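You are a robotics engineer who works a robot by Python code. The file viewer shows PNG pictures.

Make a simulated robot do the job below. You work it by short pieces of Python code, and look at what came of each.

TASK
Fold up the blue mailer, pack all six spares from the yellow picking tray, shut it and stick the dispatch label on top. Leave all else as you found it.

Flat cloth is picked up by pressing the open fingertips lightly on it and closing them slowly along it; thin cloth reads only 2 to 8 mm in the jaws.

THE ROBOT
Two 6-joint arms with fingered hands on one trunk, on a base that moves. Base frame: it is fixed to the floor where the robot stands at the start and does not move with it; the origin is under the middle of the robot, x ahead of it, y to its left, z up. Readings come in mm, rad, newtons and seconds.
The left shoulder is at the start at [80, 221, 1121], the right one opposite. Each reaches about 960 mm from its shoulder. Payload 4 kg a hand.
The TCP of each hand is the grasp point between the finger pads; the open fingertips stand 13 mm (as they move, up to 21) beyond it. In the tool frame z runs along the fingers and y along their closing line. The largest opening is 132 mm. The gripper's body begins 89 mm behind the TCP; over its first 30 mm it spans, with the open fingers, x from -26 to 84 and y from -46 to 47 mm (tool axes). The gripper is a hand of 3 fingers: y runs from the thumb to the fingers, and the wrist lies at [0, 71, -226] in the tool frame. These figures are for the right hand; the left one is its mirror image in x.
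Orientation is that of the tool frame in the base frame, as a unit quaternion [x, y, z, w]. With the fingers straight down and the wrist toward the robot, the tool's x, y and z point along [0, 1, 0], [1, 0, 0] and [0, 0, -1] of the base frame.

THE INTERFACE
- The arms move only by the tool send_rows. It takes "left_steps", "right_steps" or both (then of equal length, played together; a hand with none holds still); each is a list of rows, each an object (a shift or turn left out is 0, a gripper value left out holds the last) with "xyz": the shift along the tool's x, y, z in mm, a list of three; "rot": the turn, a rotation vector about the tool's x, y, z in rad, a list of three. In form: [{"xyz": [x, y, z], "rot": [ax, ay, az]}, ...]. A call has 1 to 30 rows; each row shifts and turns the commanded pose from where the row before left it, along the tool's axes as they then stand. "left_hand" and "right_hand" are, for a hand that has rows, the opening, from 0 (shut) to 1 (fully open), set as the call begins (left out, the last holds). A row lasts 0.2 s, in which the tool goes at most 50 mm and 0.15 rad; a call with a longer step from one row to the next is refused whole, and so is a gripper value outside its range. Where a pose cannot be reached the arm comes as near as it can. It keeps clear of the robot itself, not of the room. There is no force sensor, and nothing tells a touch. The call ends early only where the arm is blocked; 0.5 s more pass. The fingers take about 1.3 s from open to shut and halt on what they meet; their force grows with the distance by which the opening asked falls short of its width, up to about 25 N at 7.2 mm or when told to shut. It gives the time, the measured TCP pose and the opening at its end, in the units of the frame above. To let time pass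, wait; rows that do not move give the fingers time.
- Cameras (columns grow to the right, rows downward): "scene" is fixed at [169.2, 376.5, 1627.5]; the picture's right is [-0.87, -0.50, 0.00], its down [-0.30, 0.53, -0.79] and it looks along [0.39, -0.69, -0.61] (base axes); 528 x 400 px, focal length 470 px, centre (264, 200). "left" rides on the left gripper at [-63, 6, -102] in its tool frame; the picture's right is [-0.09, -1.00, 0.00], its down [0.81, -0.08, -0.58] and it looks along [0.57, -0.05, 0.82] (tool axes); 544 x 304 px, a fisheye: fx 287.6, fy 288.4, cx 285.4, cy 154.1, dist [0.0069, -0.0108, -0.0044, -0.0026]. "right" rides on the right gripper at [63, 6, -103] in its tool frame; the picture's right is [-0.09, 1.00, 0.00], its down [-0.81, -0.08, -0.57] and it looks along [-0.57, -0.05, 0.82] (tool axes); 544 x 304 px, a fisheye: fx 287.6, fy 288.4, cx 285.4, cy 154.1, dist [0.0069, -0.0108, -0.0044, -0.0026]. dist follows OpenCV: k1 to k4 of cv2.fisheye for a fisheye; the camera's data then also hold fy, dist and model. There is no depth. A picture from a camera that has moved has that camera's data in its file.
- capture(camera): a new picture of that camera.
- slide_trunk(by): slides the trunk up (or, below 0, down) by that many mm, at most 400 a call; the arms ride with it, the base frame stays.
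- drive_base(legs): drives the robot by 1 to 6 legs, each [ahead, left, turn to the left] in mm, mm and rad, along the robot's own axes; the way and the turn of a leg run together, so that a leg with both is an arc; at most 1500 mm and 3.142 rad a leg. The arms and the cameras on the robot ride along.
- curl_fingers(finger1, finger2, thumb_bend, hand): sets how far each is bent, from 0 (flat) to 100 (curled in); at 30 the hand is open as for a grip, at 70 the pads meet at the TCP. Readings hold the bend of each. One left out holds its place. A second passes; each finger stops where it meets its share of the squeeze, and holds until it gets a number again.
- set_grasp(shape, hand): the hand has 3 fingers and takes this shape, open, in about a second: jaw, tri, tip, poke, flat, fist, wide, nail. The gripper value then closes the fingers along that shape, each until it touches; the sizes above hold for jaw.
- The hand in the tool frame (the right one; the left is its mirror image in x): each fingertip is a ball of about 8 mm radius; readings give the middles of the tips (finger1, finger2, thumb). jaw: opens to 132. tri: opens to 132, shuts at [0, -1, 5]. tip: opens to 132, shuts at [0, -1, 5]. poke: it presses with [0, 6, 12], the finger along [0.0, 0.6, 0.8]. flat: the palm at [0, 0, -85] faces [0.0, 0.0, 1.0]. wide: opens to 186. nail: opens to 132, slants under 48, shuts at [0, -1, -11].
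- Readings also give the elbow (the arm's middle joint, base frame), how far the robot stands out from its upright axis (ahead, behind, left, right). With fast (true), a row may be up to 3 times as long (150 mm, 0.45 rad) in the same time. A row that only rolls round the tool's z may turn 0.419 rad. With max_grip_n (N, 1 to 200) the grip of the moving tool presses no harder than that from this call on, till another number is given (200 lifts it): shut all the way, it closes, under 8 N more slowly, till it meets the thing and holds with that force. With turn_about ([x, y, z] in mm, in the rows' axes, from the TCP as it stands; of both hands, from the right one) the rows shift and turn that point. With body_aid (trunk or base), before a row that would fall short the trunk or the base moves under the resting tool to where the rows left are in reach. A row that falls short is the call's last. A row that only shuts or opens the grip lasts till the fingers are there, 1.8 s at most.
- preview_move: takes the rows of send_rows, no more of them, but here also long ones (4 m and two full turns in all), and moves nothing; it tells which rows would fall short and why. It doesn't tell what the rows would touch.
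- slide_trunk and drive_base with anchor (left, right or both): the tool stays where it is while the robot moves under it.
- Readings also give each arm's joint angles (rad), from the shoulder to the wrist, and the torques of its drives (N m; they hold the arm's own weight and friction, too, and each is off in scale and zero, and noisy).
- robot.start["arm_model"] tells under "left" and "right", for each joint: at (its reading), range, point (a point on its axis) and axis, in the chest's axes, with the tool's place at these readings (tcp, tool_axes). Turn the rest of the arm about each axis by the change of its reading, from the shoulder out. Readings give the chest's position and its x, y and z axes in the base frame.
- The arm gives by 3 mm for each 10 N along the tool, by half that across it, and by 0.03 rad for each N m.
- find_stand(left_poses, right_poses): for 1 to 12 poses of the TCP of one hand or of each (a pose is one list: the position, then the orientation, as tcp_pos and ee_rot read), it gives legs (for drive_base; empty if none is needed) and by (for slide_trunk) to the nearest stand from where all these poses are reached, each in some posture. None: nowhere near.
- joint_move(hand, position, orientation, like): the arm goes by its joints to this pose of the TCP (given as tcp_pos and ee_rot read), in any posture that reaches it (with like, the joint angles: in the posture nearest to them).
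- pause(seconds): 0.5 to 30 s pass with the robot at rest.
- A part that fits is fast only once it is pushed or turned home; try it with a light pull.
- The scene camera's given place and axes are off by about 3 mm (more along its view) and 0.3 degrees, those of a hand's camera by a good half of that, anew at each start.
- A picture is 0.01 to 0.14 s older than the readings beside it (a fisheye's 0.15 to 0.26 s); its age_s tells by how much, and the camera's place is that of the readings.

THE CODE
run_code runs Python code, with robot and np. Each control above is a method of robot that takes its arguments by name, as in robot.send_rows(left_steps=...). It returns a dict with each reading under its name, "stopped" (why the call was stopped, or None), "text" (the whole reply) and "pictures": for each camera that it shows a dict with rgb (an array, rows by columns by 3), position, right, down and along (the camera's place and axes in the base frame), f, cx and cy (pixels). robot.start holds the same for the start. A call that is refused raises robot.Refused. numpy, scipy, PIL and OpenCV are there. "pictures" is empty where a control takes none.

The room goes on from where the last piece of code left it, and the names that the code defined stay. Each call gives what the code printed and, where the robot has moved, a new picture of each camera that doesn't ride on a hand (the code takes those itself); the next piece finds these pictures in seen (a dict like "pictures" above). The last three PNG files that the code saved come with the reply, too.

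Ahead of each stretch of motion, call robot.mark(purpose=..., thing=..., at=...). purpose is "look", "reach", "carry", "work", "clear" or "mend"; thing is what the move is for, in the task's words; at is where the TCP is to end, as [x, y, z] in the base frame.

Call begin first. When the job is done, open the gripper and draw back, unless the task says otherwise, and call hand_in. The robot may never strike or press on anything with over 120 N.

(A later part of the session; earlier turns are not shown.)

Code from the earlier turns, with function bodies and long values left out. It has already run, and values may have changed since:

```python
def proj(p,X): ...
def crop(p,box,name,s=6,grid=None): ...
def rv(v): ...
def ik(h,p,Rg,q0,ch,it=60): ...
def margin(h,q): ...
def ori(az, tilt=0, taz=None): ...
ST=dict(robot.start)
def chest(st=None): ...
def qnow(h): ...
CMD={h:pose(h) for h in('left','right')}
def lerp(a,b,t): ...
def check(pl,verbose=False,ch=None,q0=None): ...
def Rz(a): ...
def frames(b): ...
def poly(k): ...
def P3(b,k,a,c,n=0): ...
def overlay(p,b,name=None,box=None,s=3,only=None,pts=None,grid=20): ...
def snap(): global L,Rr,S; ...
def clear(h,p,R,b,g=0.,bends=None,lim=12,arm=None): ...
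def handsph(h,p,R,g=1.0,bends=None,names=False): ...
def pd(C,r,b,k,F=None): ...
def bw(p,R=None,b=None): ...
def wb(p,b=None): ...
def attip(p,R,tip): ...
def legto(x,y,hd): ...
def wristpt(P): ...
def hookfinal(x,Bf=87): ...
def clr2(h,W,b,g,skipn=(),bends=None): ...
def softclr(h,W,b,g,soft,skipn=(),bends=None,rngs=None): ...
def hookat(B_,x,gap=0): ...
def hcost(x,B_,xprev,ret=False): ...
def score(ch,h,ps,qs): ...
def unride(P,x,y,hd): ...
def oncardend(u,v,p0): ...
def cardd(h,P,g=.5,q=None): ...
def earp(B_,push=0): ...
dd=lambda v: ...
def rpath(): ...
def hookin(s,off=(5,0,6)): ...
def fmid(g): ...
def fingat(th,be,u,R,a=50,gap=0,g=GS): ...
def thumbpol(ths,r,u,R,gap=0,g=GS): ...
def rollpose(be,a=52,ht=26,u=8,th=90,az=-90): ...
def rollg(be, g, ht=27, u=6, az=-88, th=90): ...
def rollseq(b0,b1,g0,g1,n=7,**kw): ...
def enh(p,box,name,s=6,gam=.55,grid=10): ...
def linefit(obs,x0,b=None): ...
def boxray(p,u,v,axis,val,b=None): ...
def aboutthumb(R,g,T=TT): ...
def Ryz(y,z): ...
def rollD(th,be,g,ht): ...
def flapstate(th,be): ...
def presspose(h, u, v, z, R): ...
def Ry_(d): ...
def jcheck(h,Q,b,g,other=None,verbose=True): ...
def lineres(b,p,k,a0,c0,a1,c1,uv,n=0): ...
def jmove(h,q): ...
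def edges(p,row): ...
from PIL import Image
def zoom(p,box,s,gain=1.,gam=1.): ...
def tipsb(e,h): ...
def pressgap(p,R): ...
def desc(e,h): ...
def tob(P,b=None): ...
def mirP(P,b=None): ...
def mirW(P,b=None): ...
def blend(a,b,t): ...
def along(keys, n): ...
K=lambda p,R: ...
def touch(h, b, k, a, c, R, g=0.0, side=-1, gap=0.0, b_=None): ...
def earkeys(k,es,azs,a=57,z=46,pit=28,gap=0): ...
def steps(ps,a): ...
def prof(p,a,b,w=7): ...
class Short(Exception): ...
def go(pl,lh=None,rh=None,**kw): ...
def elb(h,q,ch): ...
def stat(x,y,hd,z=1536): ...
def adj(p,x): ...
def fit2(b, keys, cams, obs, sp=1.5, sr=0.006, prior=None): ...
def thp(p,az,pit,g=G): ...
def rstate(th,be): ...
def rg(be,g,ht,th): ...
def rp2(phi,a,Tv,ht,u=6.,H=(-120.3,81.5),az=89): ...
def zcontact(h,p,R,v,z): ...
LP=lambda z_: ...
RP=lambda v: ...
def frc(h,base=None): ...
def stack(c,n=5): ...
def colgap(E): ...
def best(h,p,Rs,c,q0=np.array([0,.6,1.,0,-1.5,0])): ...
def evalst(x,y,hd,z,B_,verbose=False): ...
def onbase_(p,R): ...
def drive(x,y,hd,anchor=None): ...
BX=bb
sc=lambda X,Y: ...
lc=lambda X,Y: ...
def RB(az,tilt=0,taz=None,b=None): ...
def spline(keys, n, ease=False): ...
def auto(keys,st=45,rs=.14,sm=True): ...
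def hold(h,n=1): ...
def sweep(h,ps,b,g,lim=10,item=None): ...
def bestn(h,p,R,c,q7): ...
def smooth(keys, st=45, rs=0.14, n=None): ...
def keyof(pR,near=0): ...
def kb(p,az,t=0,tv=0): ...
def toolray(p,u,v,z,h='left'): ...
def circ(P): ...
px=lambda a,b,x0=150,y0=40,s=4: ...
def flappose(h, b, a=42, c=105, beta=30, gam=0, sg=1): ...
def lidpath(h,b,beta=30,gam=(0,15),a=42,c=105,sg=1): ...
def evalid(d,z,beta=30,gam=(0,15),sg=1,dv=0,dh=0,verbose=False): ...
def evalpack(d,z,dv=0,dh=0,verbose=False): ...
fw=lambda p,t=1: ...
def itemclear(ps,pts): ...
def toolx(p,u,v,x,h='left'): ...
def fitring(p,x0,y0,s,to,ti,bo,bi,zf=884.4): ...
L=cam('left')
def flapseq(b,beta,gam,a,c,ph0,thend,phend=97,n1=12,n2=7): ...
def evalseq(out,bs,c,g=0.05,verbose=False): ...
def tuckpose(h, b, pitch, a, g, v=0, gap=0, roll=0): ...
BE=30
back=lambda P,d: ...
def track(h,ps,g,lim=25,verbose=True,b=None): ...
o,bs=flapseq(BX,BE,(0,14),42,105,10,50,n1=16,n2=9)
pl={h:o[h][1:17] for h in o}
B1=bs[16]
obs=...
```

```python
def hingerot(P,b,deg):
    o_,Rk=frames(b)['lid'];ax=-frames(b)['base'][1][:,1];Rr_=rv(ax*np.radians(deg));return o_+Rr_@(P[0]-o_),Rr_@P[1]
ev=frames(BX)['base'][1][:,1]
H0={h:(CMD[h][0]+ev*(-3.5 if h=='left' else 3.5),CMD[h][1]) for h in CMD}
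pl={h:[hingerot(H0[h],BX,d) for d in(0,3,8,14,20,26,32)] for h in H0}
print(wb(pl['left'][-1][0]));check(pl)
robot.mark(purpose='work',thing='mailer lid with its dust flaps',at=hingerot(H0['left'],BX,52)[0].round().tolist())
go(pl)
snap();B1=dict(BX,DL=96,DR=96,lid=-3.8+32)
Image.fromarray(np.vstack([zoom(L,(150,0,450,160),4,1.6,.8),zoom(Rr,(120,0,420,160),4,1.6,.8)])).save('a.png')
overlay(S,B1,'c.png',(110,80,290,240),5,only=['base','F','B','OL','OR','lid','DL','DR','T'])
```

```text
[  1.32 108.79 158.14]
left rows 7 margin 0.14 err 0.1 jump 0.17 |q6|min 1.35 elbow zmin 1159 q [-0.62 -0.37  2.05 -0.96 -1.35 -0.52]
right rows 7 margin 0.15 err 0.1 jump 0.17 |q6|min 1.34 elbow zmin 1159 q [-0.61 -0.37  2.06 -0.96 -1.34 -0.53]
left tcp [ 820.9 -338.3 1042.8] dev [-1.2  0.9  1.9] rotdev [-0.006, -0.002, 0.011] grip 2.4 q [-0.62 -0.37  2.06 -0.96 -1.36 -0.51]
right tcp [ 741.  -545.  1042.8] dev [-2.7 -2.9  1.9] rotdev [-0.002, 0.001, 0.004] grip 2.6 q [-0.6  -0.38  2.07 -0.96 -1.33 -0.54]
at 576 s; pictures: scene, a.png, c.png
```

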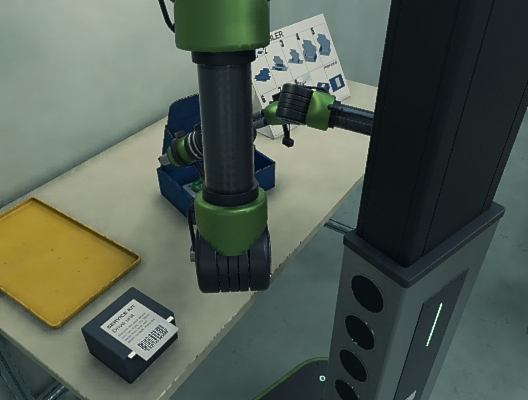

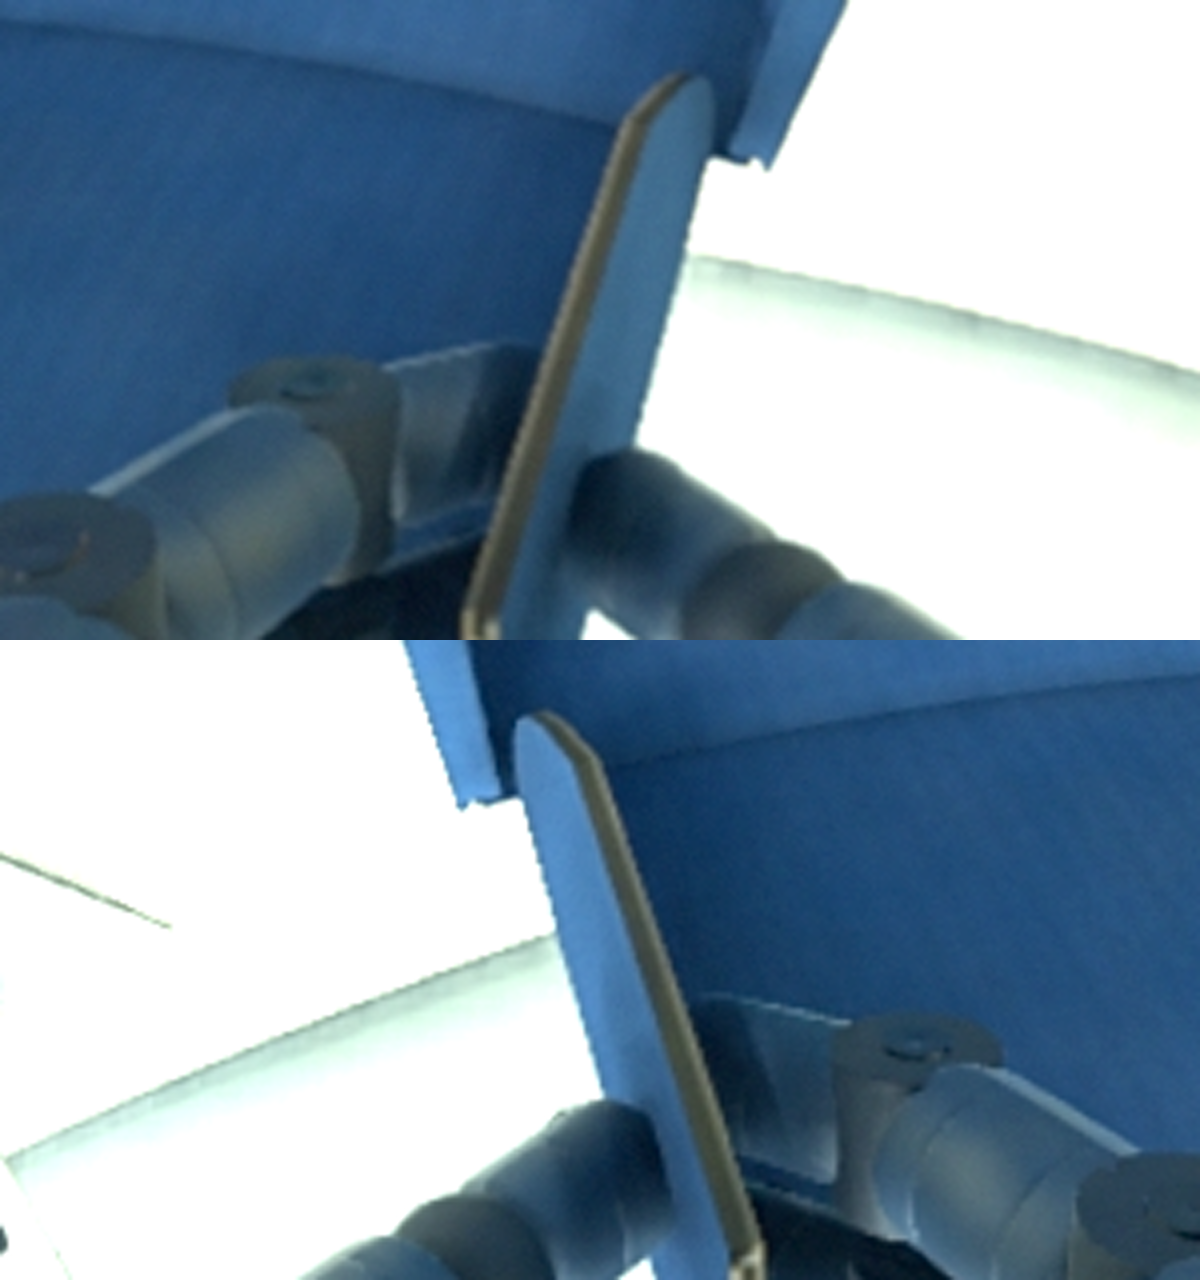

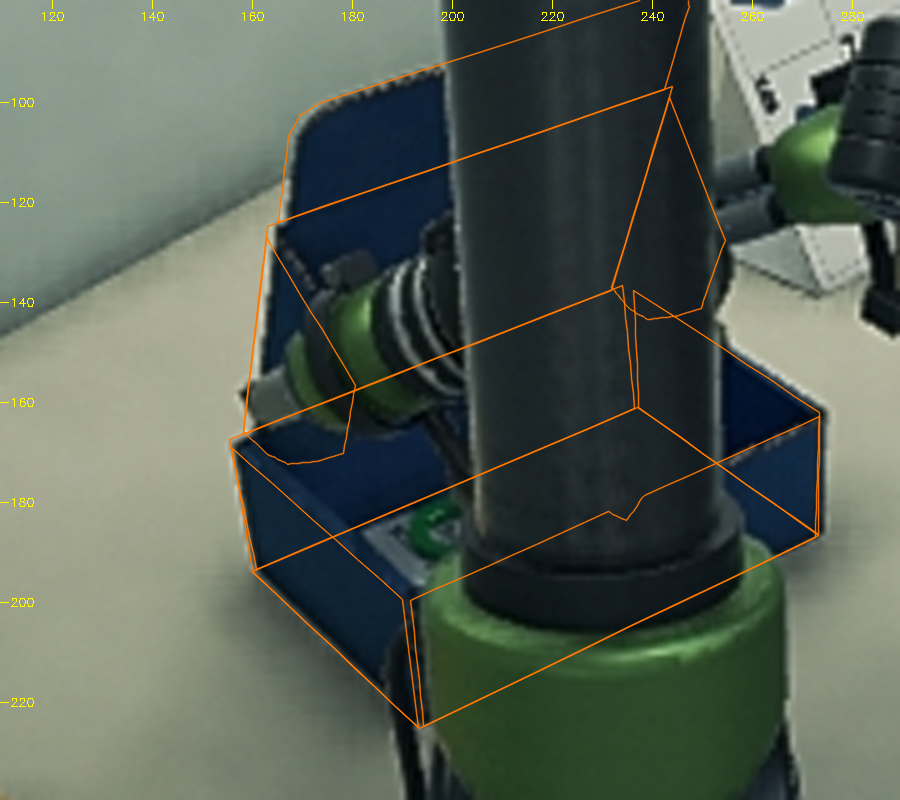

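```python
for d in(44,50,54,58):
    bb=dict(BX,DL=96,DR=96,lid=-3.8+d)
    for h in H0:
        P=hingerot(H0[h],BX,d);q,e=ik(h,*P,qnow(h),chest());print(d,h,q.round(2),round(e),'col %.0f'%colgap(elb(h,q,chest())),[s for s in clear(h,*P,bb,.1,lim=25,arm=q) if s[0]!='D'],[s for s in clear(h,*back(P,55),bb,.2,lim=15,arm=q)])
```

```text
44 left [-0.71 -0.43  1.91 -1.2  -1.25 -0.14] 0 col 115 [] []
44 right [-0.71 -0.43  1.91 -1.2  -1.25 -0.14] 0 col 115 [] []
50 left [-0.75 -0.43  1.81 -1.32 -1.25  0.06] 0 col 121 [] []
50 right [-0.75 -0.43  1.81 -1.32 -1.25  0.06] 0 col 121 [] []
54 left [-0.78 -0.43  1.73 -1.4  -1.26  0.19] 0 col 122 [] []
54 right [-0.78 -0.43  1.73 -1.4  -1.26  0.19] 0 col 122 [] []
58 left [-0.8  -0.41  1.65 -1.48 -1.28  0.32] 0 col 122 ['F:f1p 21o', 'OL:thd 21o', 'SL:thd 21o', 'IL:thtip 22i'] []
58 right [-0.8  -0.41  1.65 -1.48 -1.28  0.32] 0 col 121 ['F:f1p 21o', 'OR:thd 21o', 'SR:thd 21o', 'IR:thtip 22i'] []
at 576 s; pictures: none, as the robot has not moved
```

```python
pl={h:[hingerot(H0[h],BX,d) for d in(38,44,50,54,56)] for h in H0}
go(pl)
robot.mark(purpose='clear',thing='dust flaps of the mailer lid',at=back(CMD['left'],55)[0].round().tolist())
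go({h:[CMD[h]]*3 for h in H0},lh=.2,rh=.2)
snap();B1=dict(BX,DL=89,DR=89,lid=-3.8+56)
Image.fromarray(np.vstack([overlay(L,B1,None,(0,0,544,304),2,only=['B','OL','SL','lid','DL','DR','T']),overlay(Rr,B1,None,(0,0,544,304),2,only=['B','OR','SR','lid','DL','DR','T'])])).save('a.png')
overlay(S,B1,'c.png',(110,80,290,240),5,only=['base','F','B','OL','OR','lid','DL','DR','T'])
```

```text
left tcp [ 797.5 -328.5  999.1] dev [-1.7  1.8  0.6] rotdev [-0.013, -0.004, -0.002] grip 2.5 q [-0.8  -0.43  1.7  -1.45 -1.28  0.28]
right tcp [ 718.1 -534.7  999.6] dev [-2.7 -1.4  1.1] rotdev [0.003, -0.001, 0.008] grip 2.6 q [-0.78 -0.44  1.71 -1.45 -1.25  0.26]
left tcp [ 798.6 -330.   997.8] dev [-0.6  0.3 -0.7] rotdev [-0.01, -0.005, 0.001] grip 25.7 q [-0.8  -0.42  1.69 -1.45 -1.28  0.28]
right tcp [ 719.2 -534.3 1000.1] dev [-1.6 -1.   1.6] rotdev [-0.001, 0.002, 0.007] grip 27.7 q [-0.78 -0.43  1.71 -1.45 -1.25  0.25]
at 580 s; pictures: scene, a.png, c.png
```

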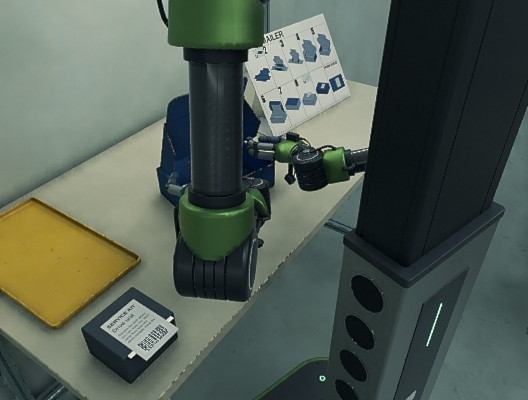

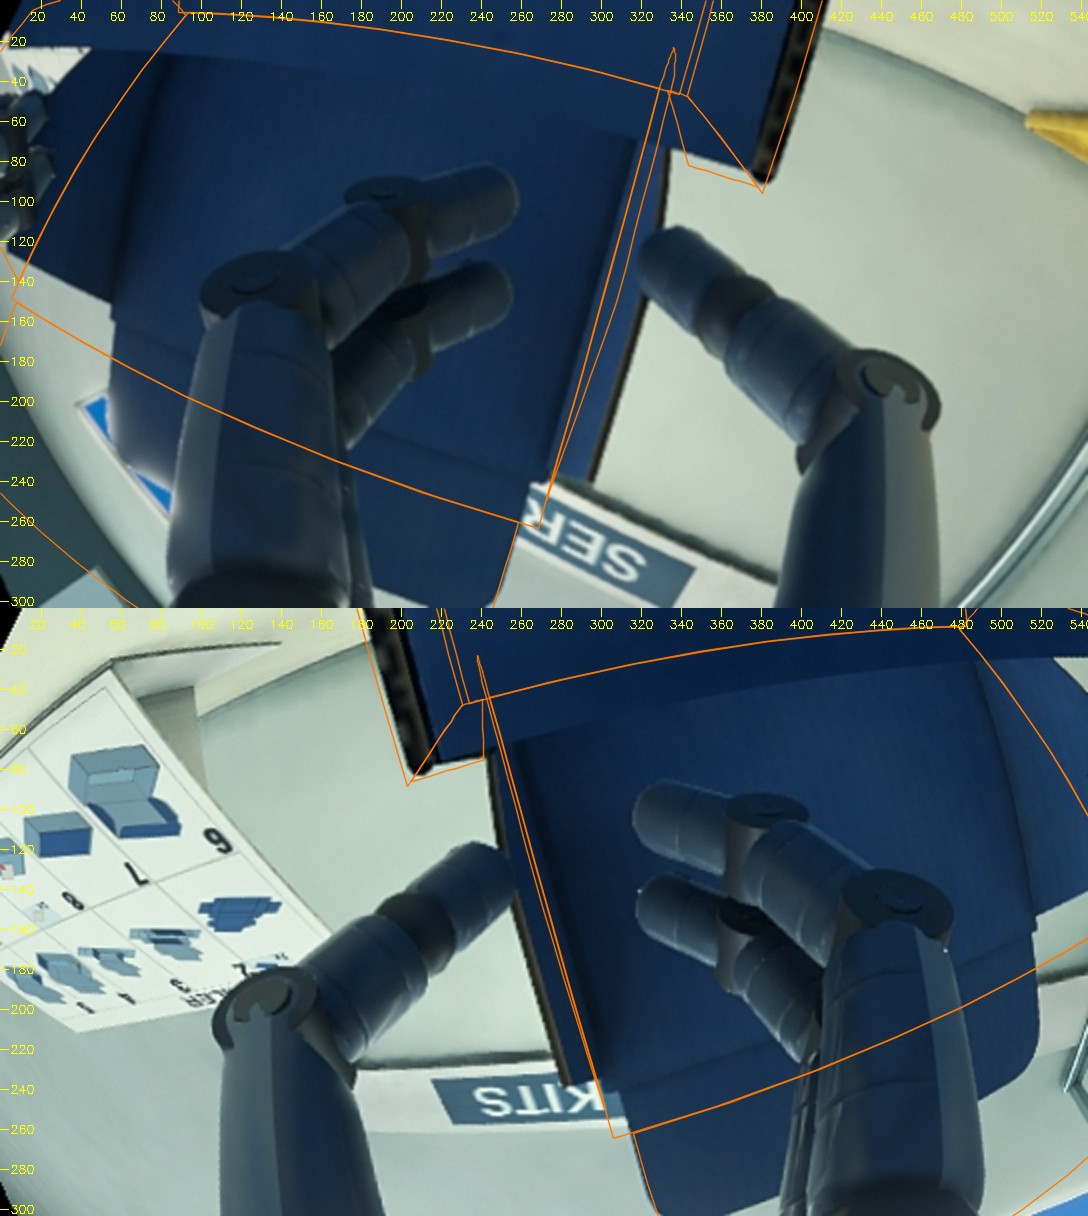

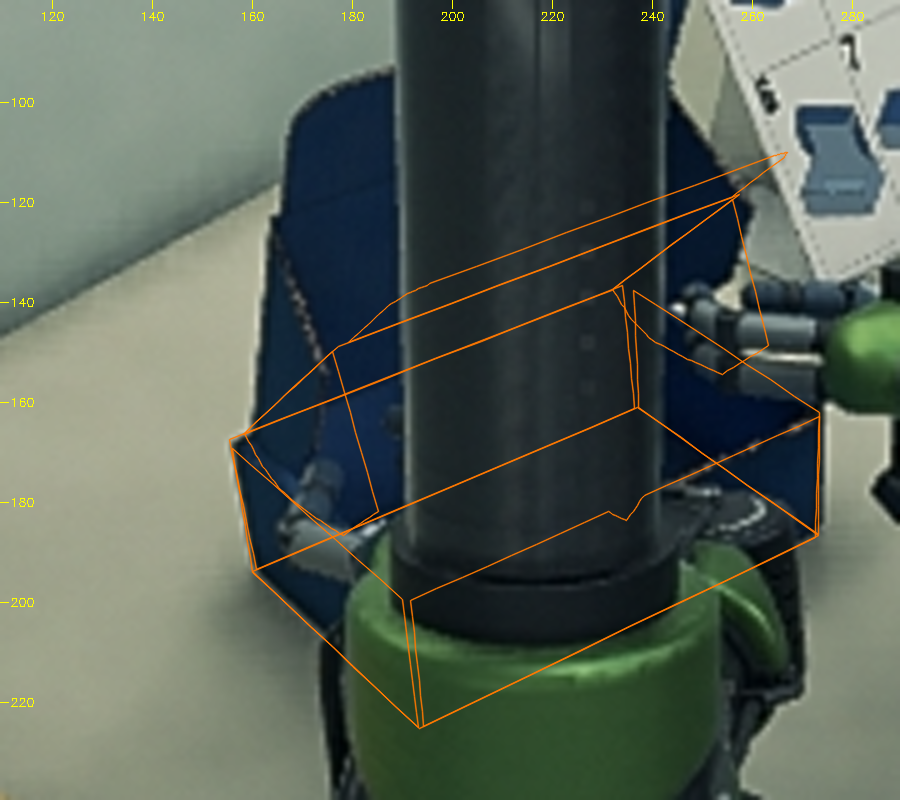

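```python
Image.fromarray(zoom(L,(0,0,420,304),3,2.2,.8)).save('a.png');Image.fromarray(zoom(Rr,(150,0,544,304),3,2.2,.8)).save('b.png')
crop(dict(S,rgb=(np.clip(S['rgb']/255.*2,0,1)**.8*255).astype(np.uint8)),(140,75,290,215),'c.png',8,10)
```

```text
at 580 s; pictures: a.png, b.png, c.png
```

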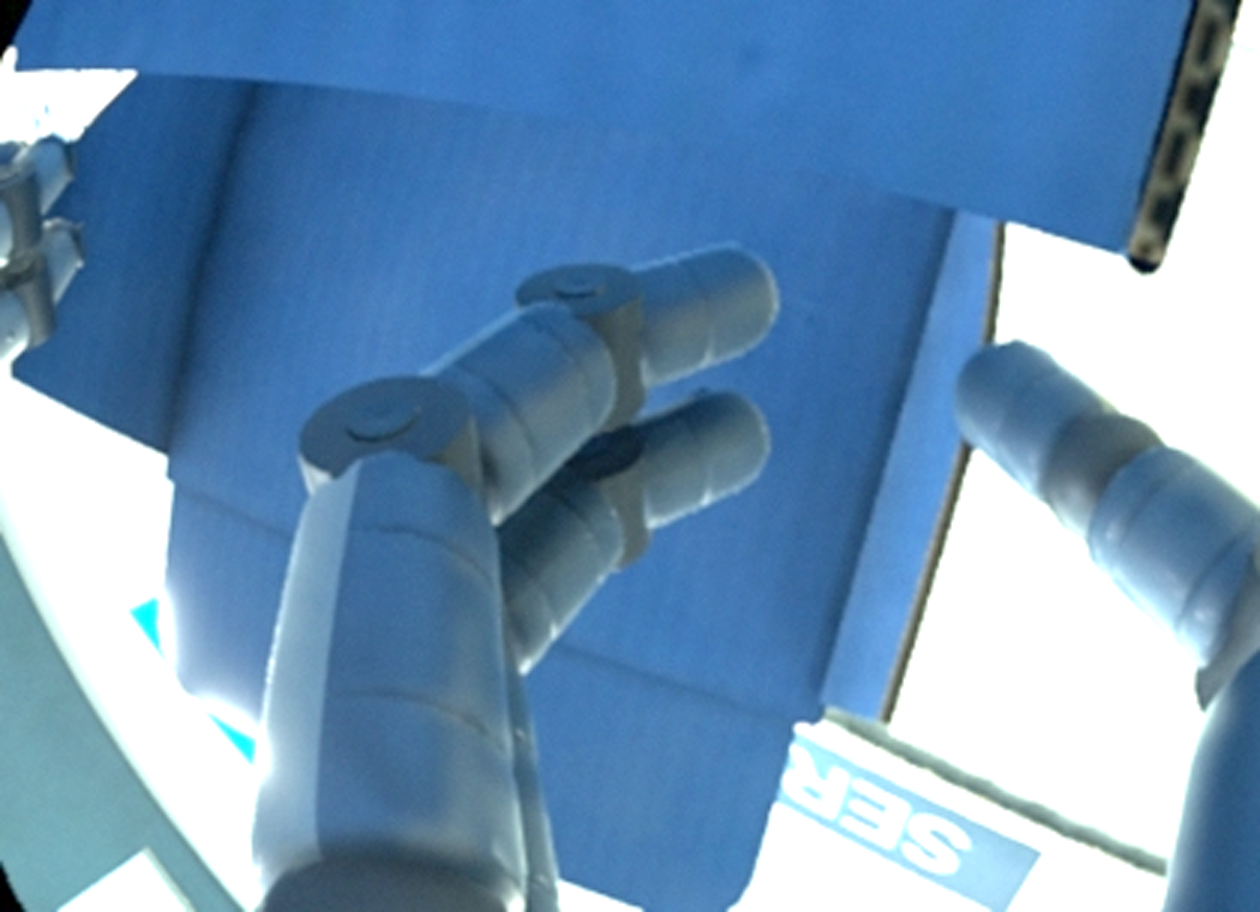

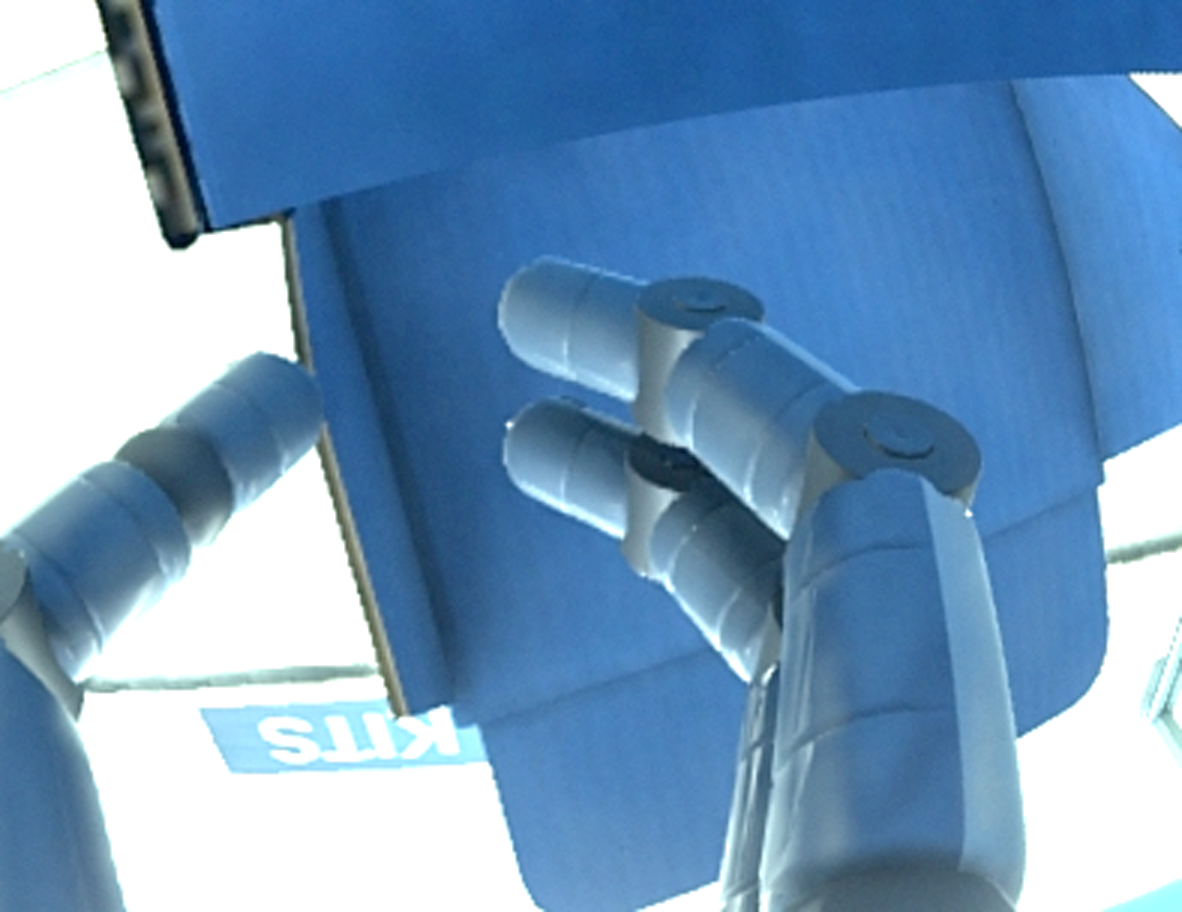

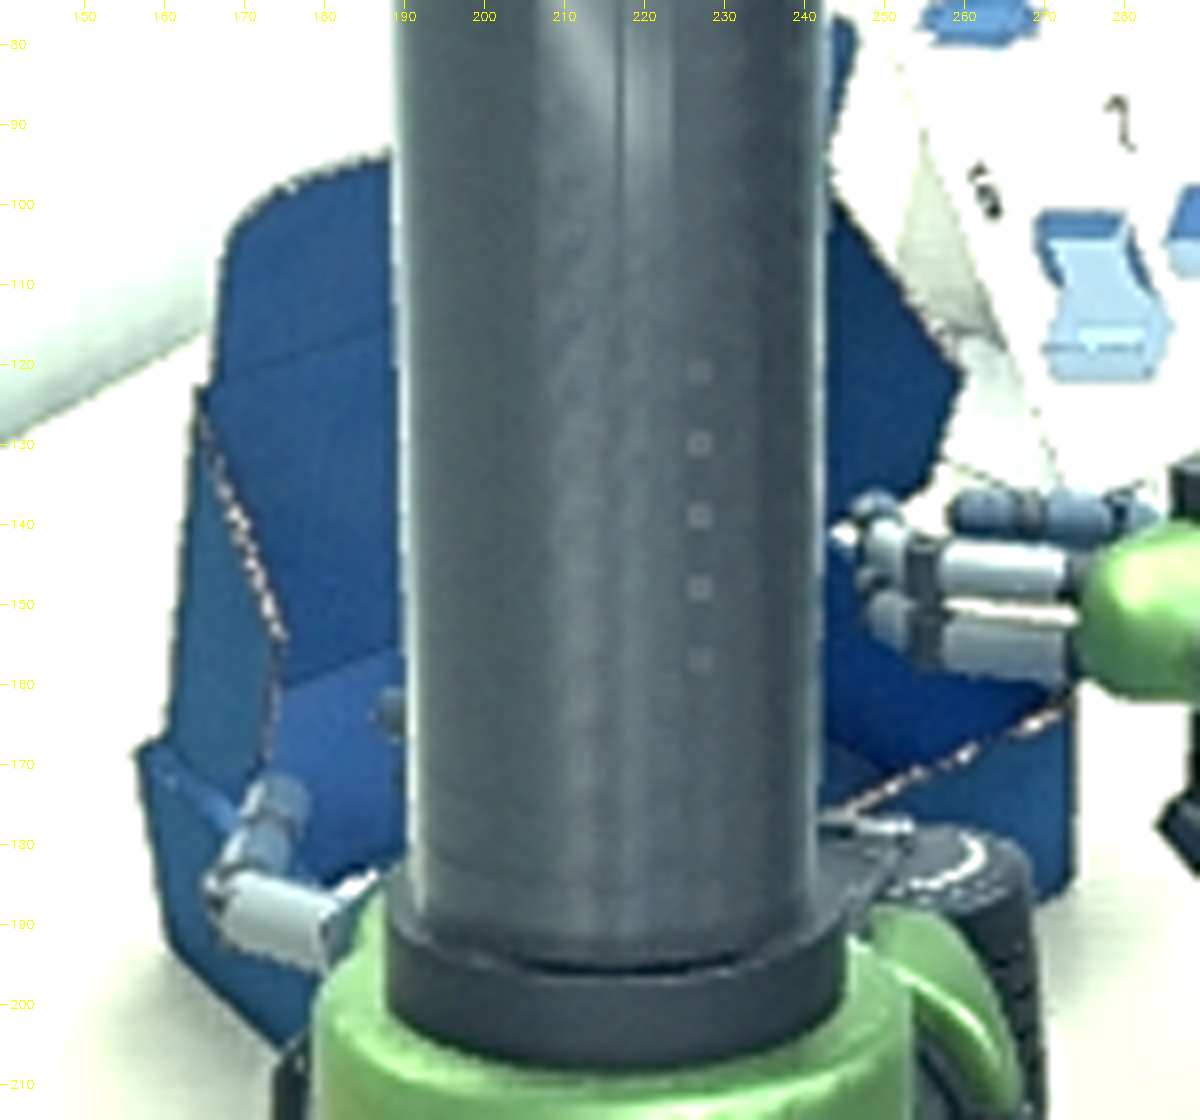

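```python
pL=lambda a,b:(a/3-.5,b/3-.5);pR=lambda a,b:(150+a/3-.5,b/3-.5)
obs=[(0,'DL',70,-123.5,0,*pL(886,722)),(0,'lid',158,116.5,0,*pL(820,722)),(0,'lid',158,-116.5,0,*pL(168,478)),(0,'DR',70,123.5,0,*pL(13,372)),(0,'SL',3.7,79,0,*pL(1147,262)),
(1,'DR',70,123.5,0,*pR(398,714)),(1,'lid',158,-116.5,0,*pR(456,724)),(1,'lid',158,116.5,0,*pR(1103,482)),(1,'SR',3.7,-79,0,*pR(181,238)),
(2,'DL',70,-123.5,0,175,154),(2,'DR',70,123.5,0,260,121.5),(2,'lid',158,116.5,0,163.7,122.8),(2,'OL',78.7,-81.5,0,156.3,168)]
B1=dict(BX,DL=82,DR=82,lid=28)
B2,cs=fit2(B1,['x','y','yaw','lid','DL','DR','B'],[L,Rr,S],obs,prior={'x':3,'y':3,'yaw':.5,'B':1.5},sp=2)
Image.fromarray(np.vstack([overlay(cs[0],B2,None,(0,0,544,304),2,only=['B','OL','SL','lid','DL','DR','T','F']),overlay(cs[1],B2,None,(0,0,544,304),2,only=['B','OR','SR','lid','DL','DR','T','F'])])).save('a.png')
overlay(cs[2],B2,'c.png',(140,70,290,215),7,only=['OL','SL','SR','lid','DL','DR','T'])
F=frames(B2)
for k_ in('DL','DR'):print(k_,[wb(F[k_][0]+F[k_][1]@np.array([a,c_,0.]),B2).round(1).tolist() for a,c_ in poly(k_)[:5]])
```

```text
{'x': 778.3, 'y': -439.1, 'yaw': -20.9, 'lid': 24.3, 'DL': 83.9, 'DR': 83.9, 'B': 85.5} res [0.5 3.4 1.1 0.6 0.4 0.1 2.5 0.3 0.4 0.2 0.6 0.9 2. ] cam [[0.08, -3.661, 2.11, -0.005, 0.001, 0.003], [0.735, 1.457, 1.411, 0.005, -0.004, -0.007], [0.228, 0.144, -0.013, 0.0, 0.001, 0.003]]
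DL [[87.9, 116.5, 81.1], [67.8, 118.6, 78.2], [49.5, 120.4, 82.2], [22.0, 122.5, 99.9], [-2.7, 124.3, 118.6]]
DR [[87.9, -116.5, 81.1], [67.8, -118.6, 78.2], [49.5, -120.3, 82.2], [22.0, -122.5, 99.9], [-2.8, -124.3, 118.6]]
at 580 s; pictures: a.png, c.png
```

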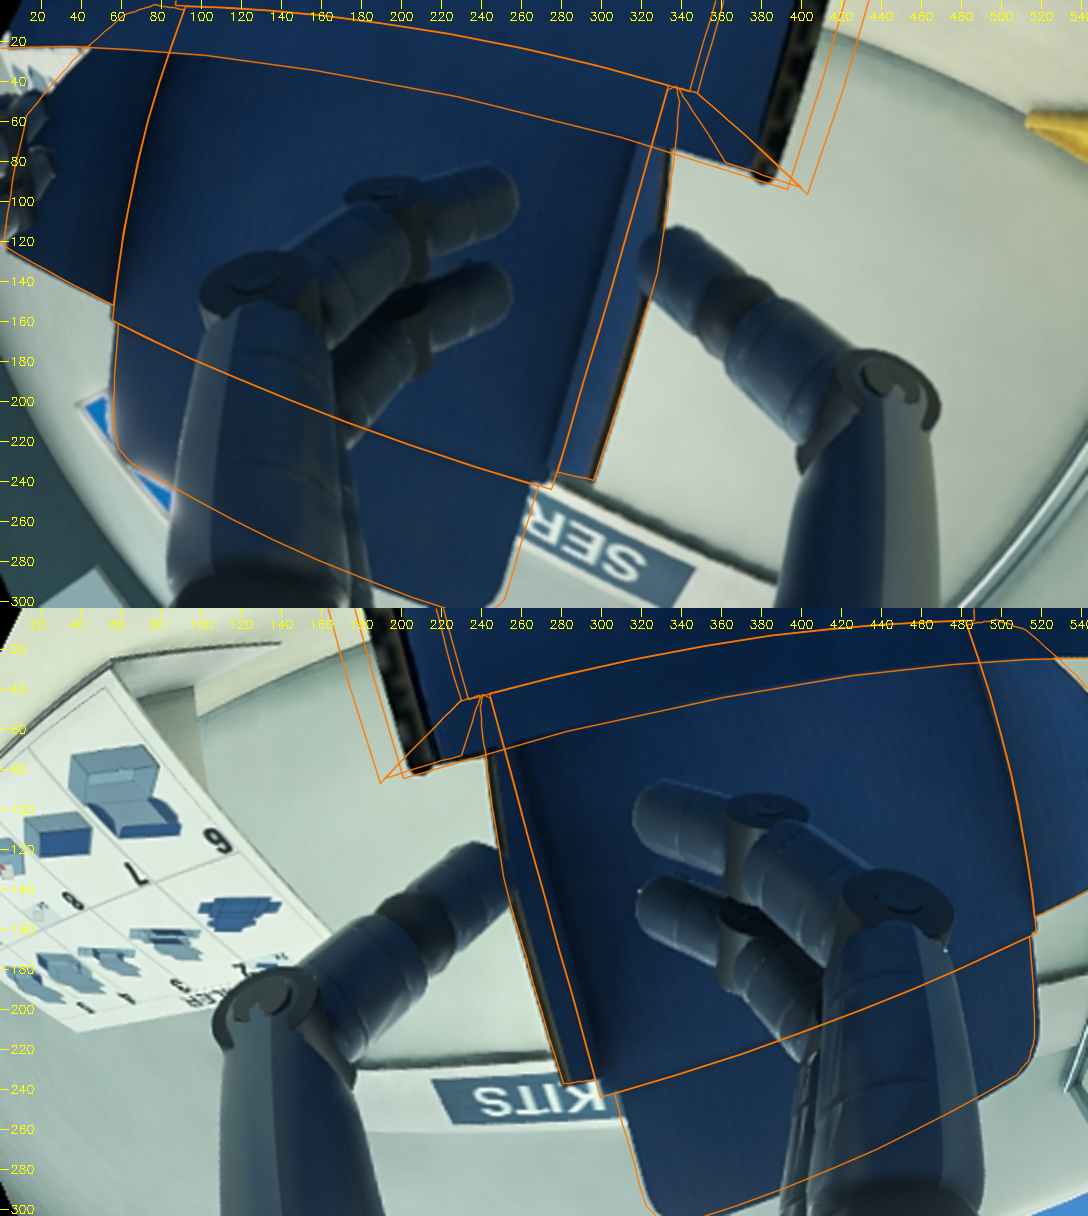

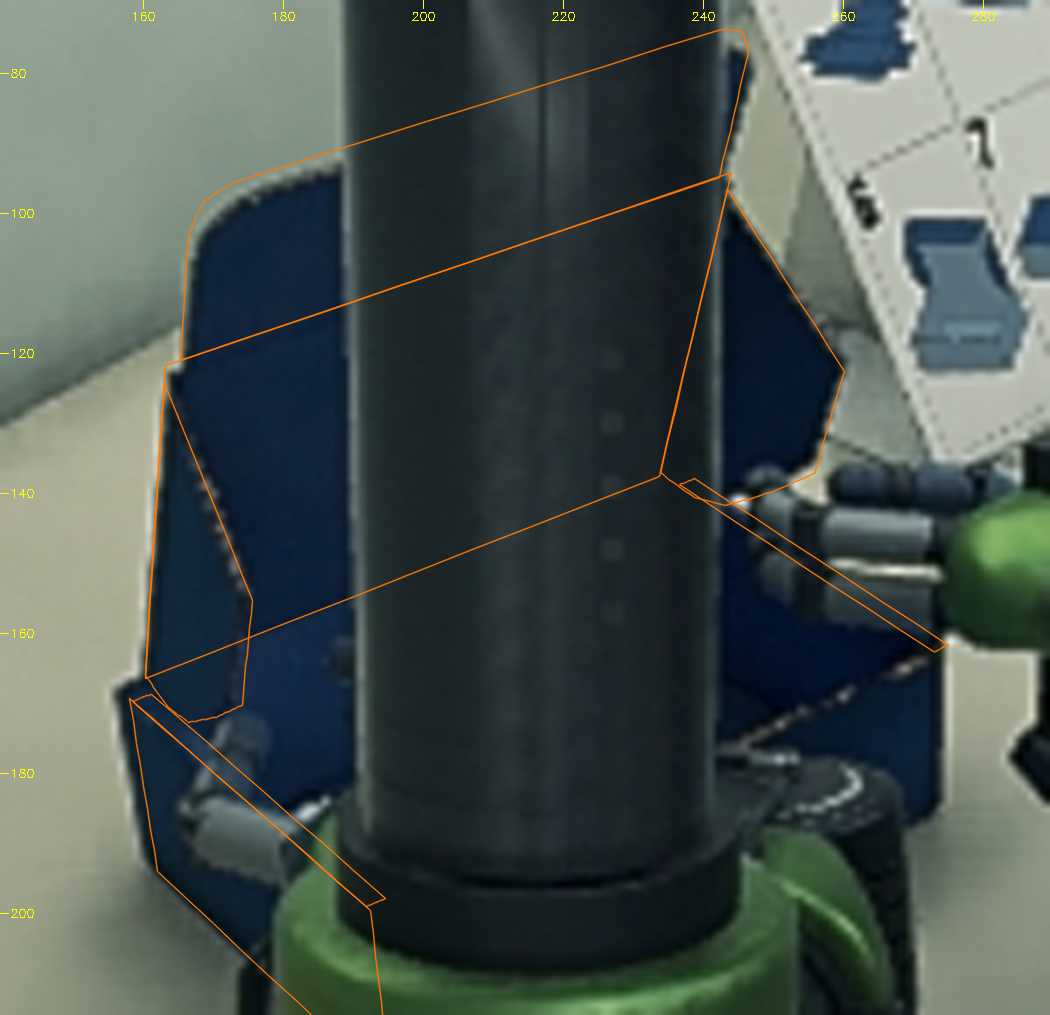

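```python
BX.update(x=780.2,y=-439.7,yaw=-21.0,B=85.4,lid=24.3,DL=84,DR=84)
c=chest()
def st_(th,ps_=0,b=None): b=b or BX;return dict(b,lid=th+90-b['B'],T=ps_,DL=min(89,84+(th-20)*.3),DR=min(89,84+(th-20)*.3))
for az,tilt,taz,v in((90,50,90,-85),(80,50,75,-85),(70,55,70,-88),(100,45,100,-80)):
    print(az,tilt,taz,v);q=np.array([0,.2,1.8,-.6,-1.6,-1.])
    for th,gap in((20,15),(20,0),(35,0),(48,0),(70,0),(90,0)):
        bb=st_(th,0 if th<50 else 100);P=touch('right',bb,'lid',112,v,ori(az,tilt,taz),.0,-1,gap);q,e=ik('right',*P,q,c)
        print('  ',th,wb(P[0]).round(),q.round(2),round(e),'col %.0f card %.0f'%(colgap(elb('right',q,c)),cardd('right',P,0.,(q,c))),clear('right',*P,bb,0.,lim=16,arm=q))
```

```text
90 50 90 -85
   20 [ 83. -87. 198.] [-0.01  0.29  1.66  0.19 -1.94 -1.5 ] 0 col 229 card 158 ['lid:f1tip 15o']
   20 [ 69. -87. 193.] [-0.01  0.25  1.7   0.19 -1.94 -1.5 ] 0 col 216 card 166 ['lid:f1tip -0o', 'DR:thm 8o', 'T:f1m 12o']
   35 [ 39. -87. 183.] [-0.01  0.17  1.78  0.19 -1.94 -1.5 ] 0 col 188 card 184 ['lid:f1tip -0o', 'DR:thm 6o']
   48 [ 16. -87. 168.] [-0.01  0.1   1.82  0.19 -1.92 -1.5 ] 0 col 165 card 195 ['lid:f1tip -0o', 'DR:thm 4o']
   70 [-12. -87. 133.] [-0.01  0.01  1.82  0.18 -1.83 -1.52] 0 col 135 card 202 ['lid:thm -0o', 'DR:thm 1o']
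   90 [-23. -87.  95.] [-0.01 -0.03  1.76  0.18 -1.73 -1.54] 0 col 122 card 195 ['FR:thm 7i', 'lid:thm -0o', 'DR:thm 1o', 'OR:thm 3o', 'SR:thm 2o', 'IR:thm 2o']
80 50 75 -85
   20 [ 82. -87. 198.] [-0.02  0.19  1.8   0.16 -1.88 -1.29] 0 col 195 card 175 ['lid:f1tip 15o']
   20 [ 68. -87. 193.] [-0.02  0.15  1.83  0.16 -1.88 -1.29] 0 col 181 card 184 ['lid:f1tip -0o', 'DR:thm 2o', 'T:f1m 8o']
   35 [ 39. -87. 183.] [-0.02  0.07  1.91  0.16 -1.87 -1.29] 0 col 154 card 202 ['lid:f1tip -0o', 'DR:thm 1o']
   48 [ 16. -87. 169.] [-0.02 -0.    1.94  0.16 -1.83 -1.3 ] 0 col 131 card 214 ['lid:thm -0o', 'DR:thm -0o']
   70 [-12. -87. 134.] [-0.03 -0.09  1.94  0.16 -1.74 -1.31] 0 col 102 card 220 ['lid:thm -0o', 'DR:thm 0o']
   90 [-24. -87.  95.] [-0.03 -0.14  1.87  0.15 -1.63 -1.33] 0 col 90 card 213 ['FR:thm 7i', 'lid:thm -0o', 'DR:thm 1o', 'OR:thm 3i', 'SR:thm 2o', 'IR:thm 2o']
70 55 70 -88
   20 [ 86. -90. 199.] [ 0.02  0.16  1.8   0.26 -1.87 -1.15] 0 col 188 card 171 ['lid:thm 15o', 'DR:thm 15o']
   20 [ 71. -90. 194.] [ 0.02  0.12  1.83  0.26 -1.87 -1.16] 0 col 174 card 180 ['lid:thm -0o', 'DR:thm -0o', 'T:f1p 12o']
   35 [ 42. -90. 186.] [ 0.02  0.04  1.91  0.26 -1.86 -1.16] 0 col 147 card 199 ['lid:thm -0o', 'DR:thm -0o', 'T:cam 16i']
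   48 [ 19. -90. 172.] [ 0.02 -0.03  1.94  0.26 -1.83 -1.17] 0 col 124 card 211 ['lid:thm -0o', 'DR:thm -0o']
   70 [-11. -90. 137.] [ 0.02 -0.12  1.94  0.25 -1.73 -1.2 ] 0 col 94 card 220 ['lid:thm -0o', 'DR:thm -0o']
   90 [-24. -90.  97.] [ 0.03 -0.17  1.87  0.25 -1.62 -1.23] 0 col 81 card 213 ['FR:thm 5o', 'lid:thm -0o', 'DR:thm 1o', 'OR:thm 1o', 'SR:thm 1o', 'IR:thm 1i']
100 45 100 -80
   20 [ 83. -82. 198.] [-0.06  0.35  1.6   0.09 -1.96 -1.65] 0 col 245 card 160 ['lid:f1tip 15o']
   20 [ 69. -82. 193.] [-0.06  0.31  1.64  0.09 -1.97 -1.65] 0 col 232 card 168 ['lid:f1tip -0o', 'DR:thm 15i', 'T:f1m 13o']
   35 [ 40. -82. 183.] [-0.06  0.23  1.73  0.09 -1.97 -1.65] 0 col 205 card 186 ['lid:f1tip -0o', 'DR:thm 12i']
   48 [ 17. -82. 168.] [-0.07  0.16  1.78  0.09 -1.95 -1.65] 0 col 182 card 197 ['lid:f1tip -0o', 'DR:thm 10i']
   70 [-12. -82. 131.] [-0.07  0.06  1.79  0.09 -1.86 -1.65] 0 col 151 card 203 ['lid:f1tip -0o', 'DR:thm 4i']
   90 [-23. -82.  93.] [-0.07  0.02  1.72  0.09 -1.76 -1.66] 0 col 138 card 196 ['FR:thm 12i', 'lid:thm -0o', 'DR:thm 2i', 'OR:thm 5i', 'SR:thm 4o', 'IR:thm 4o']
at 580 s; pictures: none, as the robot has not moved
```

```python
RBo=ori(90,42,90)
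def Bpose(th,gap=0,b=None,a=120): return touch('right',st_(th,0 if th<55 else 100,b),'lid',a,-80,RBo,0.,-1,gap)
def RA(pit,yaw=-14,b=None): return frames(b or BX)['base'][1]@Rz(np.radians(yaw))@ori(-90,pit,0)
def Apose(th,ps_,pit,a=None,gap=0,v=35,b=None):
    bb=st_(th,ps_,b);o_,Rk=frames(bb)['T'];R=RA(pit,b=b)
    if a is None: return attip(o_+Rk@np.array([71,v,-1.2]),R,(-21.5-gap,8,-12))
    p=o_+Rk@np.array([a,v,0.])-R@np.array([-12,4,5.]);F=frames(bb);C,r=handsph('left',p,R,0.);n=-Rk[:,2]
    for s in np.arange(60,-10,-.25):
        if pd(C+n*s,r,bb,'T',F).min()<=gap: break
    return p+n*s,R
q=qnow('right')
for th in(20,35,48,62,75,90):
    P=Bpose(th);bb=st_(th,0 if th<55 else 100);q,e=ik('right',*P,np.array([0,.2,1.8,0,-1.6,-1.5]),c);print(th,wb(P[0]).round(),q.round(2),round(e),clear('right',*P,bb,0.,lim=16,arm=q))
q=qnow('left')
for th,ps_,pit,a in((48,0,96,None),(48,15,100,None),(48,30,104,None),(48,45,108,None),(48,60,110,None),(48,62,110,54),(48,75,105,51),(48,90,98,48),(48,108,90,45),(55,108,87,44),(62,108,85,43),(68,106,85,38)):
    P=Apose(th,ps_,pit,a);bb=st_(th,ps_);q,e=ik('left',*P,q,c);F=frames(bb)
    print(th,ps_,wb(P[0]).round(),'edge',wb(F['T'][0]+F['T'][1][:,0]*71).round()[[0,2]],q.round(2),round(e),'col %.0f'%colgap(elb('left',q,c)),clear('left',*P,bb,0.,lim=16,arm=q))
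```

```text
20 [ 66. -82. 201.] [-0.08  0.27  1.75  0.04 -2.01 -1.47] 3 ['lid:f1tip -0o', 'DR:thm 10i', 'T:f1m 10o']
35 [ 35. -82. 190.] [-0.09  0.18  1.84  0.04 -2.01 -1.47] 2 ['lid:f1tip -0o', 'DR:thm 9i', 'T:f1m 15o']
48 [ 10. -82. 174.] [-0.09  0.1   1.88  0.04 -1.98 -1.46] 0 ['lid:f1tip -0o', 'DR:thm 7i']
62 [-11. -82. 150.] [-0.1   0.03  1.89  0.04 -1.93 -1.46] 0 ['lid:f1tip -0o', 'DR:thm 5i']
75 [-24. -82. 123.] [-0.1  -0.02  1.87  0.04 -1.85 -1.46] 0 ['lid:f1tip -0o', 'DR:thm 3i']
90 [-31. -82.  92.] [-0.1  -0.05  1.81  0.04 -1.76 -1.46] 0 ['FR:thm 9i', 'lid:thm -0o', 'DR:thm 3i', 'OR:thm 6i', 'SR:thm 4o', 'IR:thm 4o']
48 0 [-71.  40. 257.] edge [-83. 234.] [-1.16 -0.43  1.93 -1.64 -1.62  0.14] 0 col 160 ['T:f1m -0o']
48 15 [-83.  41. 243.] edge [-93. 219.] [-1.2  -0.42  1.83 -1.69 -1.69  0.26] 0 col 162 ['T:f1m 0o']
48 30 [-91.  41. 226.] edge [-100.  201.] [-1.23 -0.4   1.72 -1.72 -1.74  0.39] 0 col 158 ['T:f1m 0o']
48 45 [-95.  42. 208.] edge [-101.  183.] [-1.22 -0.36  1.59 -1.75 -1.77  0.52] 0 col 149 ['T:f1m 1o']
48 60 [-92.  42. 190.] edge [-98. 164.] [-1.2  -0.32  1.48 -1.77 -1.78  0.61] 0 col 139 ['T:f1d 1o']
48 62 [-92.  41. 186.] edge [-97. 162.] [-1.2  -0.32  1.46 -1.77 -1.78  0.62] 0 col 137 ['T:f1d -0o']
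48 75 [-84.  41. 176.] edge [-90. 148.] [-1.19 -0.33  1.5  -1.72 -1.74  0.55] 0 col 139 ['T:f1tip -0o']
48 90 [-74.  40. 167.] edge [-78. 134.] [-1.17 -0.35  1.57 -1.65 -1.66  0.43] 0 col 142 ['T:f1tip -0o']
48 108 [-59.  40. 160.] edge [-59. 121.] [-1.12 -0.36  1.66 -1.57 -1.57  0.27] 0 col 141 ['T:f1tip -0o']
55 108 [-65.  40. 143.] edge [-63. 103.] [-1.14 -0.37  1.64 -1.52 -1.58  0.26] 0 col 143 ['T:f1tip -0o']
62 108 [-70.  40. 126.] edge [-65.  84.] [-1.16 -0.36  1.61 -1.49 -1.59  0.27] 0 col 143 ['lid:f2tip 13i', 'T:f1tip -0o']
68 106 [-74.  40. 115.] edge [-67.  69.] [-1.18 -0.35  1.57 -1.48 -1.61  0.3 ] 0 col 142 ['F:f1d 15o', 'lid:f2tip 8i', 'T:thtip -0o']
at 580 s; pictures: none, as the robot has not moved
```

```python
def Bpose(th,gap=0,b=None,a=120,v=-80,ps_=None):
    t=np.interp(th,[20,70],[50,42]);return touch('right',st_(th,(0 if th<55 else 100) if ps_ is None else ps_,b),'lid',a,v,ori(88,t,86),0.,-1,gap)
def mid(P,Q,t,p): return (bw(p),lerp(P,Q,t)[1])
PB=Bpose(20,14)
kR=[CMD['right'],mid(CMD['right'],PB,.05,[-35,-165,140]),mid(CMD['right'],PB,.6,[35,-195,195]),mid(CMD['right'],PB,.95,[88,-150,212]),PB]
psR=spline(kR,13)+[Bpose(20,5),Bpose(21),Bpose(25),Bpose(29),Bpose(33)]
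PA=Apose(48,0,96,None,gap=14);PAw=(bw([-118,42,272]),PA[1])
kL=[CMD['left'],mid(CMD['left'],PA,.15,[-85,100,150]),mid(CMD['left'],PA,.7,[-125,60,220]),PAw]
psL=spline(kL,len(psR))
print(steps(psR,CMD['right']),steps(psL,CMD['left']))
qs={h:qnow(h) for h in CMD}
for i,(a,b_) in enumerate(zip(psL,psR)):
    bb=st_(max(20,[20,21,25,29,33][i-13] if i>=13 else 20));s=''
    for h,P in(('left',a),('right',b_)):
        qs[h],e=ik(h,*P,qs[h],c);s+=' | %s m%.2f e%.0f col%.0f %s'%(wb(P[0]).round(),margin(h,qs[h]),e,colgap(elb(h,qs[h],c)),clear(h,*P,bb,.2 if i<3 else 0.,lim=18,arm=qs[h]))
    print(i,s,'card %.0f'%cardd('right',b_,0.,(qs['right'],c)))
```

```text
(np.float64(37.9), np.float64(0.126)) (np.float64(11.9), np.float64(0.022))
0  | [-32. 107. 121.] m0.69 e0 col130 ['DL:thtip 11o'] | [ -29. -142.  131.] m0.63 e0 col122 ['DR:f2tip 3i'] card 231
1  | [-42. 106. 127.] m0.64 e0 col139 [] | [ -24. -163.  145.] m0.58 e0 col100 ['DR:f2d 8o'] card 222
2  | [-53. 105. 132.] m0.60 e0 col148 [] | [ -14. -172.  155.] m0.49 e0 col72 ['DR:f1d 14o'] card 214
3  | [-62. 103. 139.] m0.55 e0 col157 [] | [  -4. -178.  164.] m0.42 e0 col48 [] card 206
4  | [-72. 100. 145.] m0.49 e0 col166 [] | [   7. -183.  173.] m0.39 e0 col32 [] card 198
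5  | [-80.  97. 153.] m0.44 e0 col174 [] | [  18. -185.  181.] m0.38 e0 col35 [] card 191
6  | [-88.  93. 161.] m0.39 e0 col180 [] | [  30. -186.  188.] m0.40 e0 col57 [] card 184
7  | [-95.  89. 170.] m0.34 e0 col186 [] | [  42. -184.  195.] m0.44 e0 col90 [] card 177
8  | [-101.   84.  178.] m0.30 e0 col190 [] | [  54. -179.  201.] m0.36 e0 col128 [] card 169
9  | [-107.   78.  188.] m0.26 e0 col193 [] | [  67. -168.  205.] m0.24 e0 col165 [] card 161
10  | [-111.   73.  197.] m0.22 e0 col195 [] | [  79. -151.  209.] m0.14 e0 col199 [] card 157
11  | [-116.   68.  207.] m0.19 e0 col197 [] | [  84. -120.  209.] m0.07 e0 col219 [] card 155
12  | [-119.   63.  217.] m0.17 e0 col198 [] | [ 79. -82. 206.] m0.06 e0 col217 ['lid:f1tip 14o'] card 171
13  | [-121.   58.  228.] m0.15 e0 col198 [] | [ 71. -82. 202.] m0.06 e0 col209 ['lid:f1tip 5o', 'DR:thm 12i', 'T:f1m 13o'] card 176
14  | [-122.   54.  239.] m0.15 e0 col197 [] | [ 64. -82. 200.] m0.06 e0 col203 ['lid:f1tip -0o', 'DR:thm 7i', 'T:f1m 9o'] card 180
15  | [-121.   50.  250.] m0.15 e0 col195 [] | [ 55. -82. 198.] m0.06 e0 col196 ['lid:f1tip -0o', 'DR:thm 7i', 'T:f1m 11o'] card 186
16  | [-119.   46.  261.] m0.16 e0 col194 [] | [ 47. -82. 195.] m0.05 e0 col188 ['lid:f1tip -0o', 'DR:thm 6i', 'T:f1m 13o'] card 193
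17  | [-118.   42.  272.] m0.17 e0 col192 [] | [ 39. -82. 192.] m0.05 e0 col181 ['lid:f1tip -0o', 'DR:thm 6i', 'T:f1m 14o'] card 198
at 580 s; pictures: none, as the robot has not moved
```

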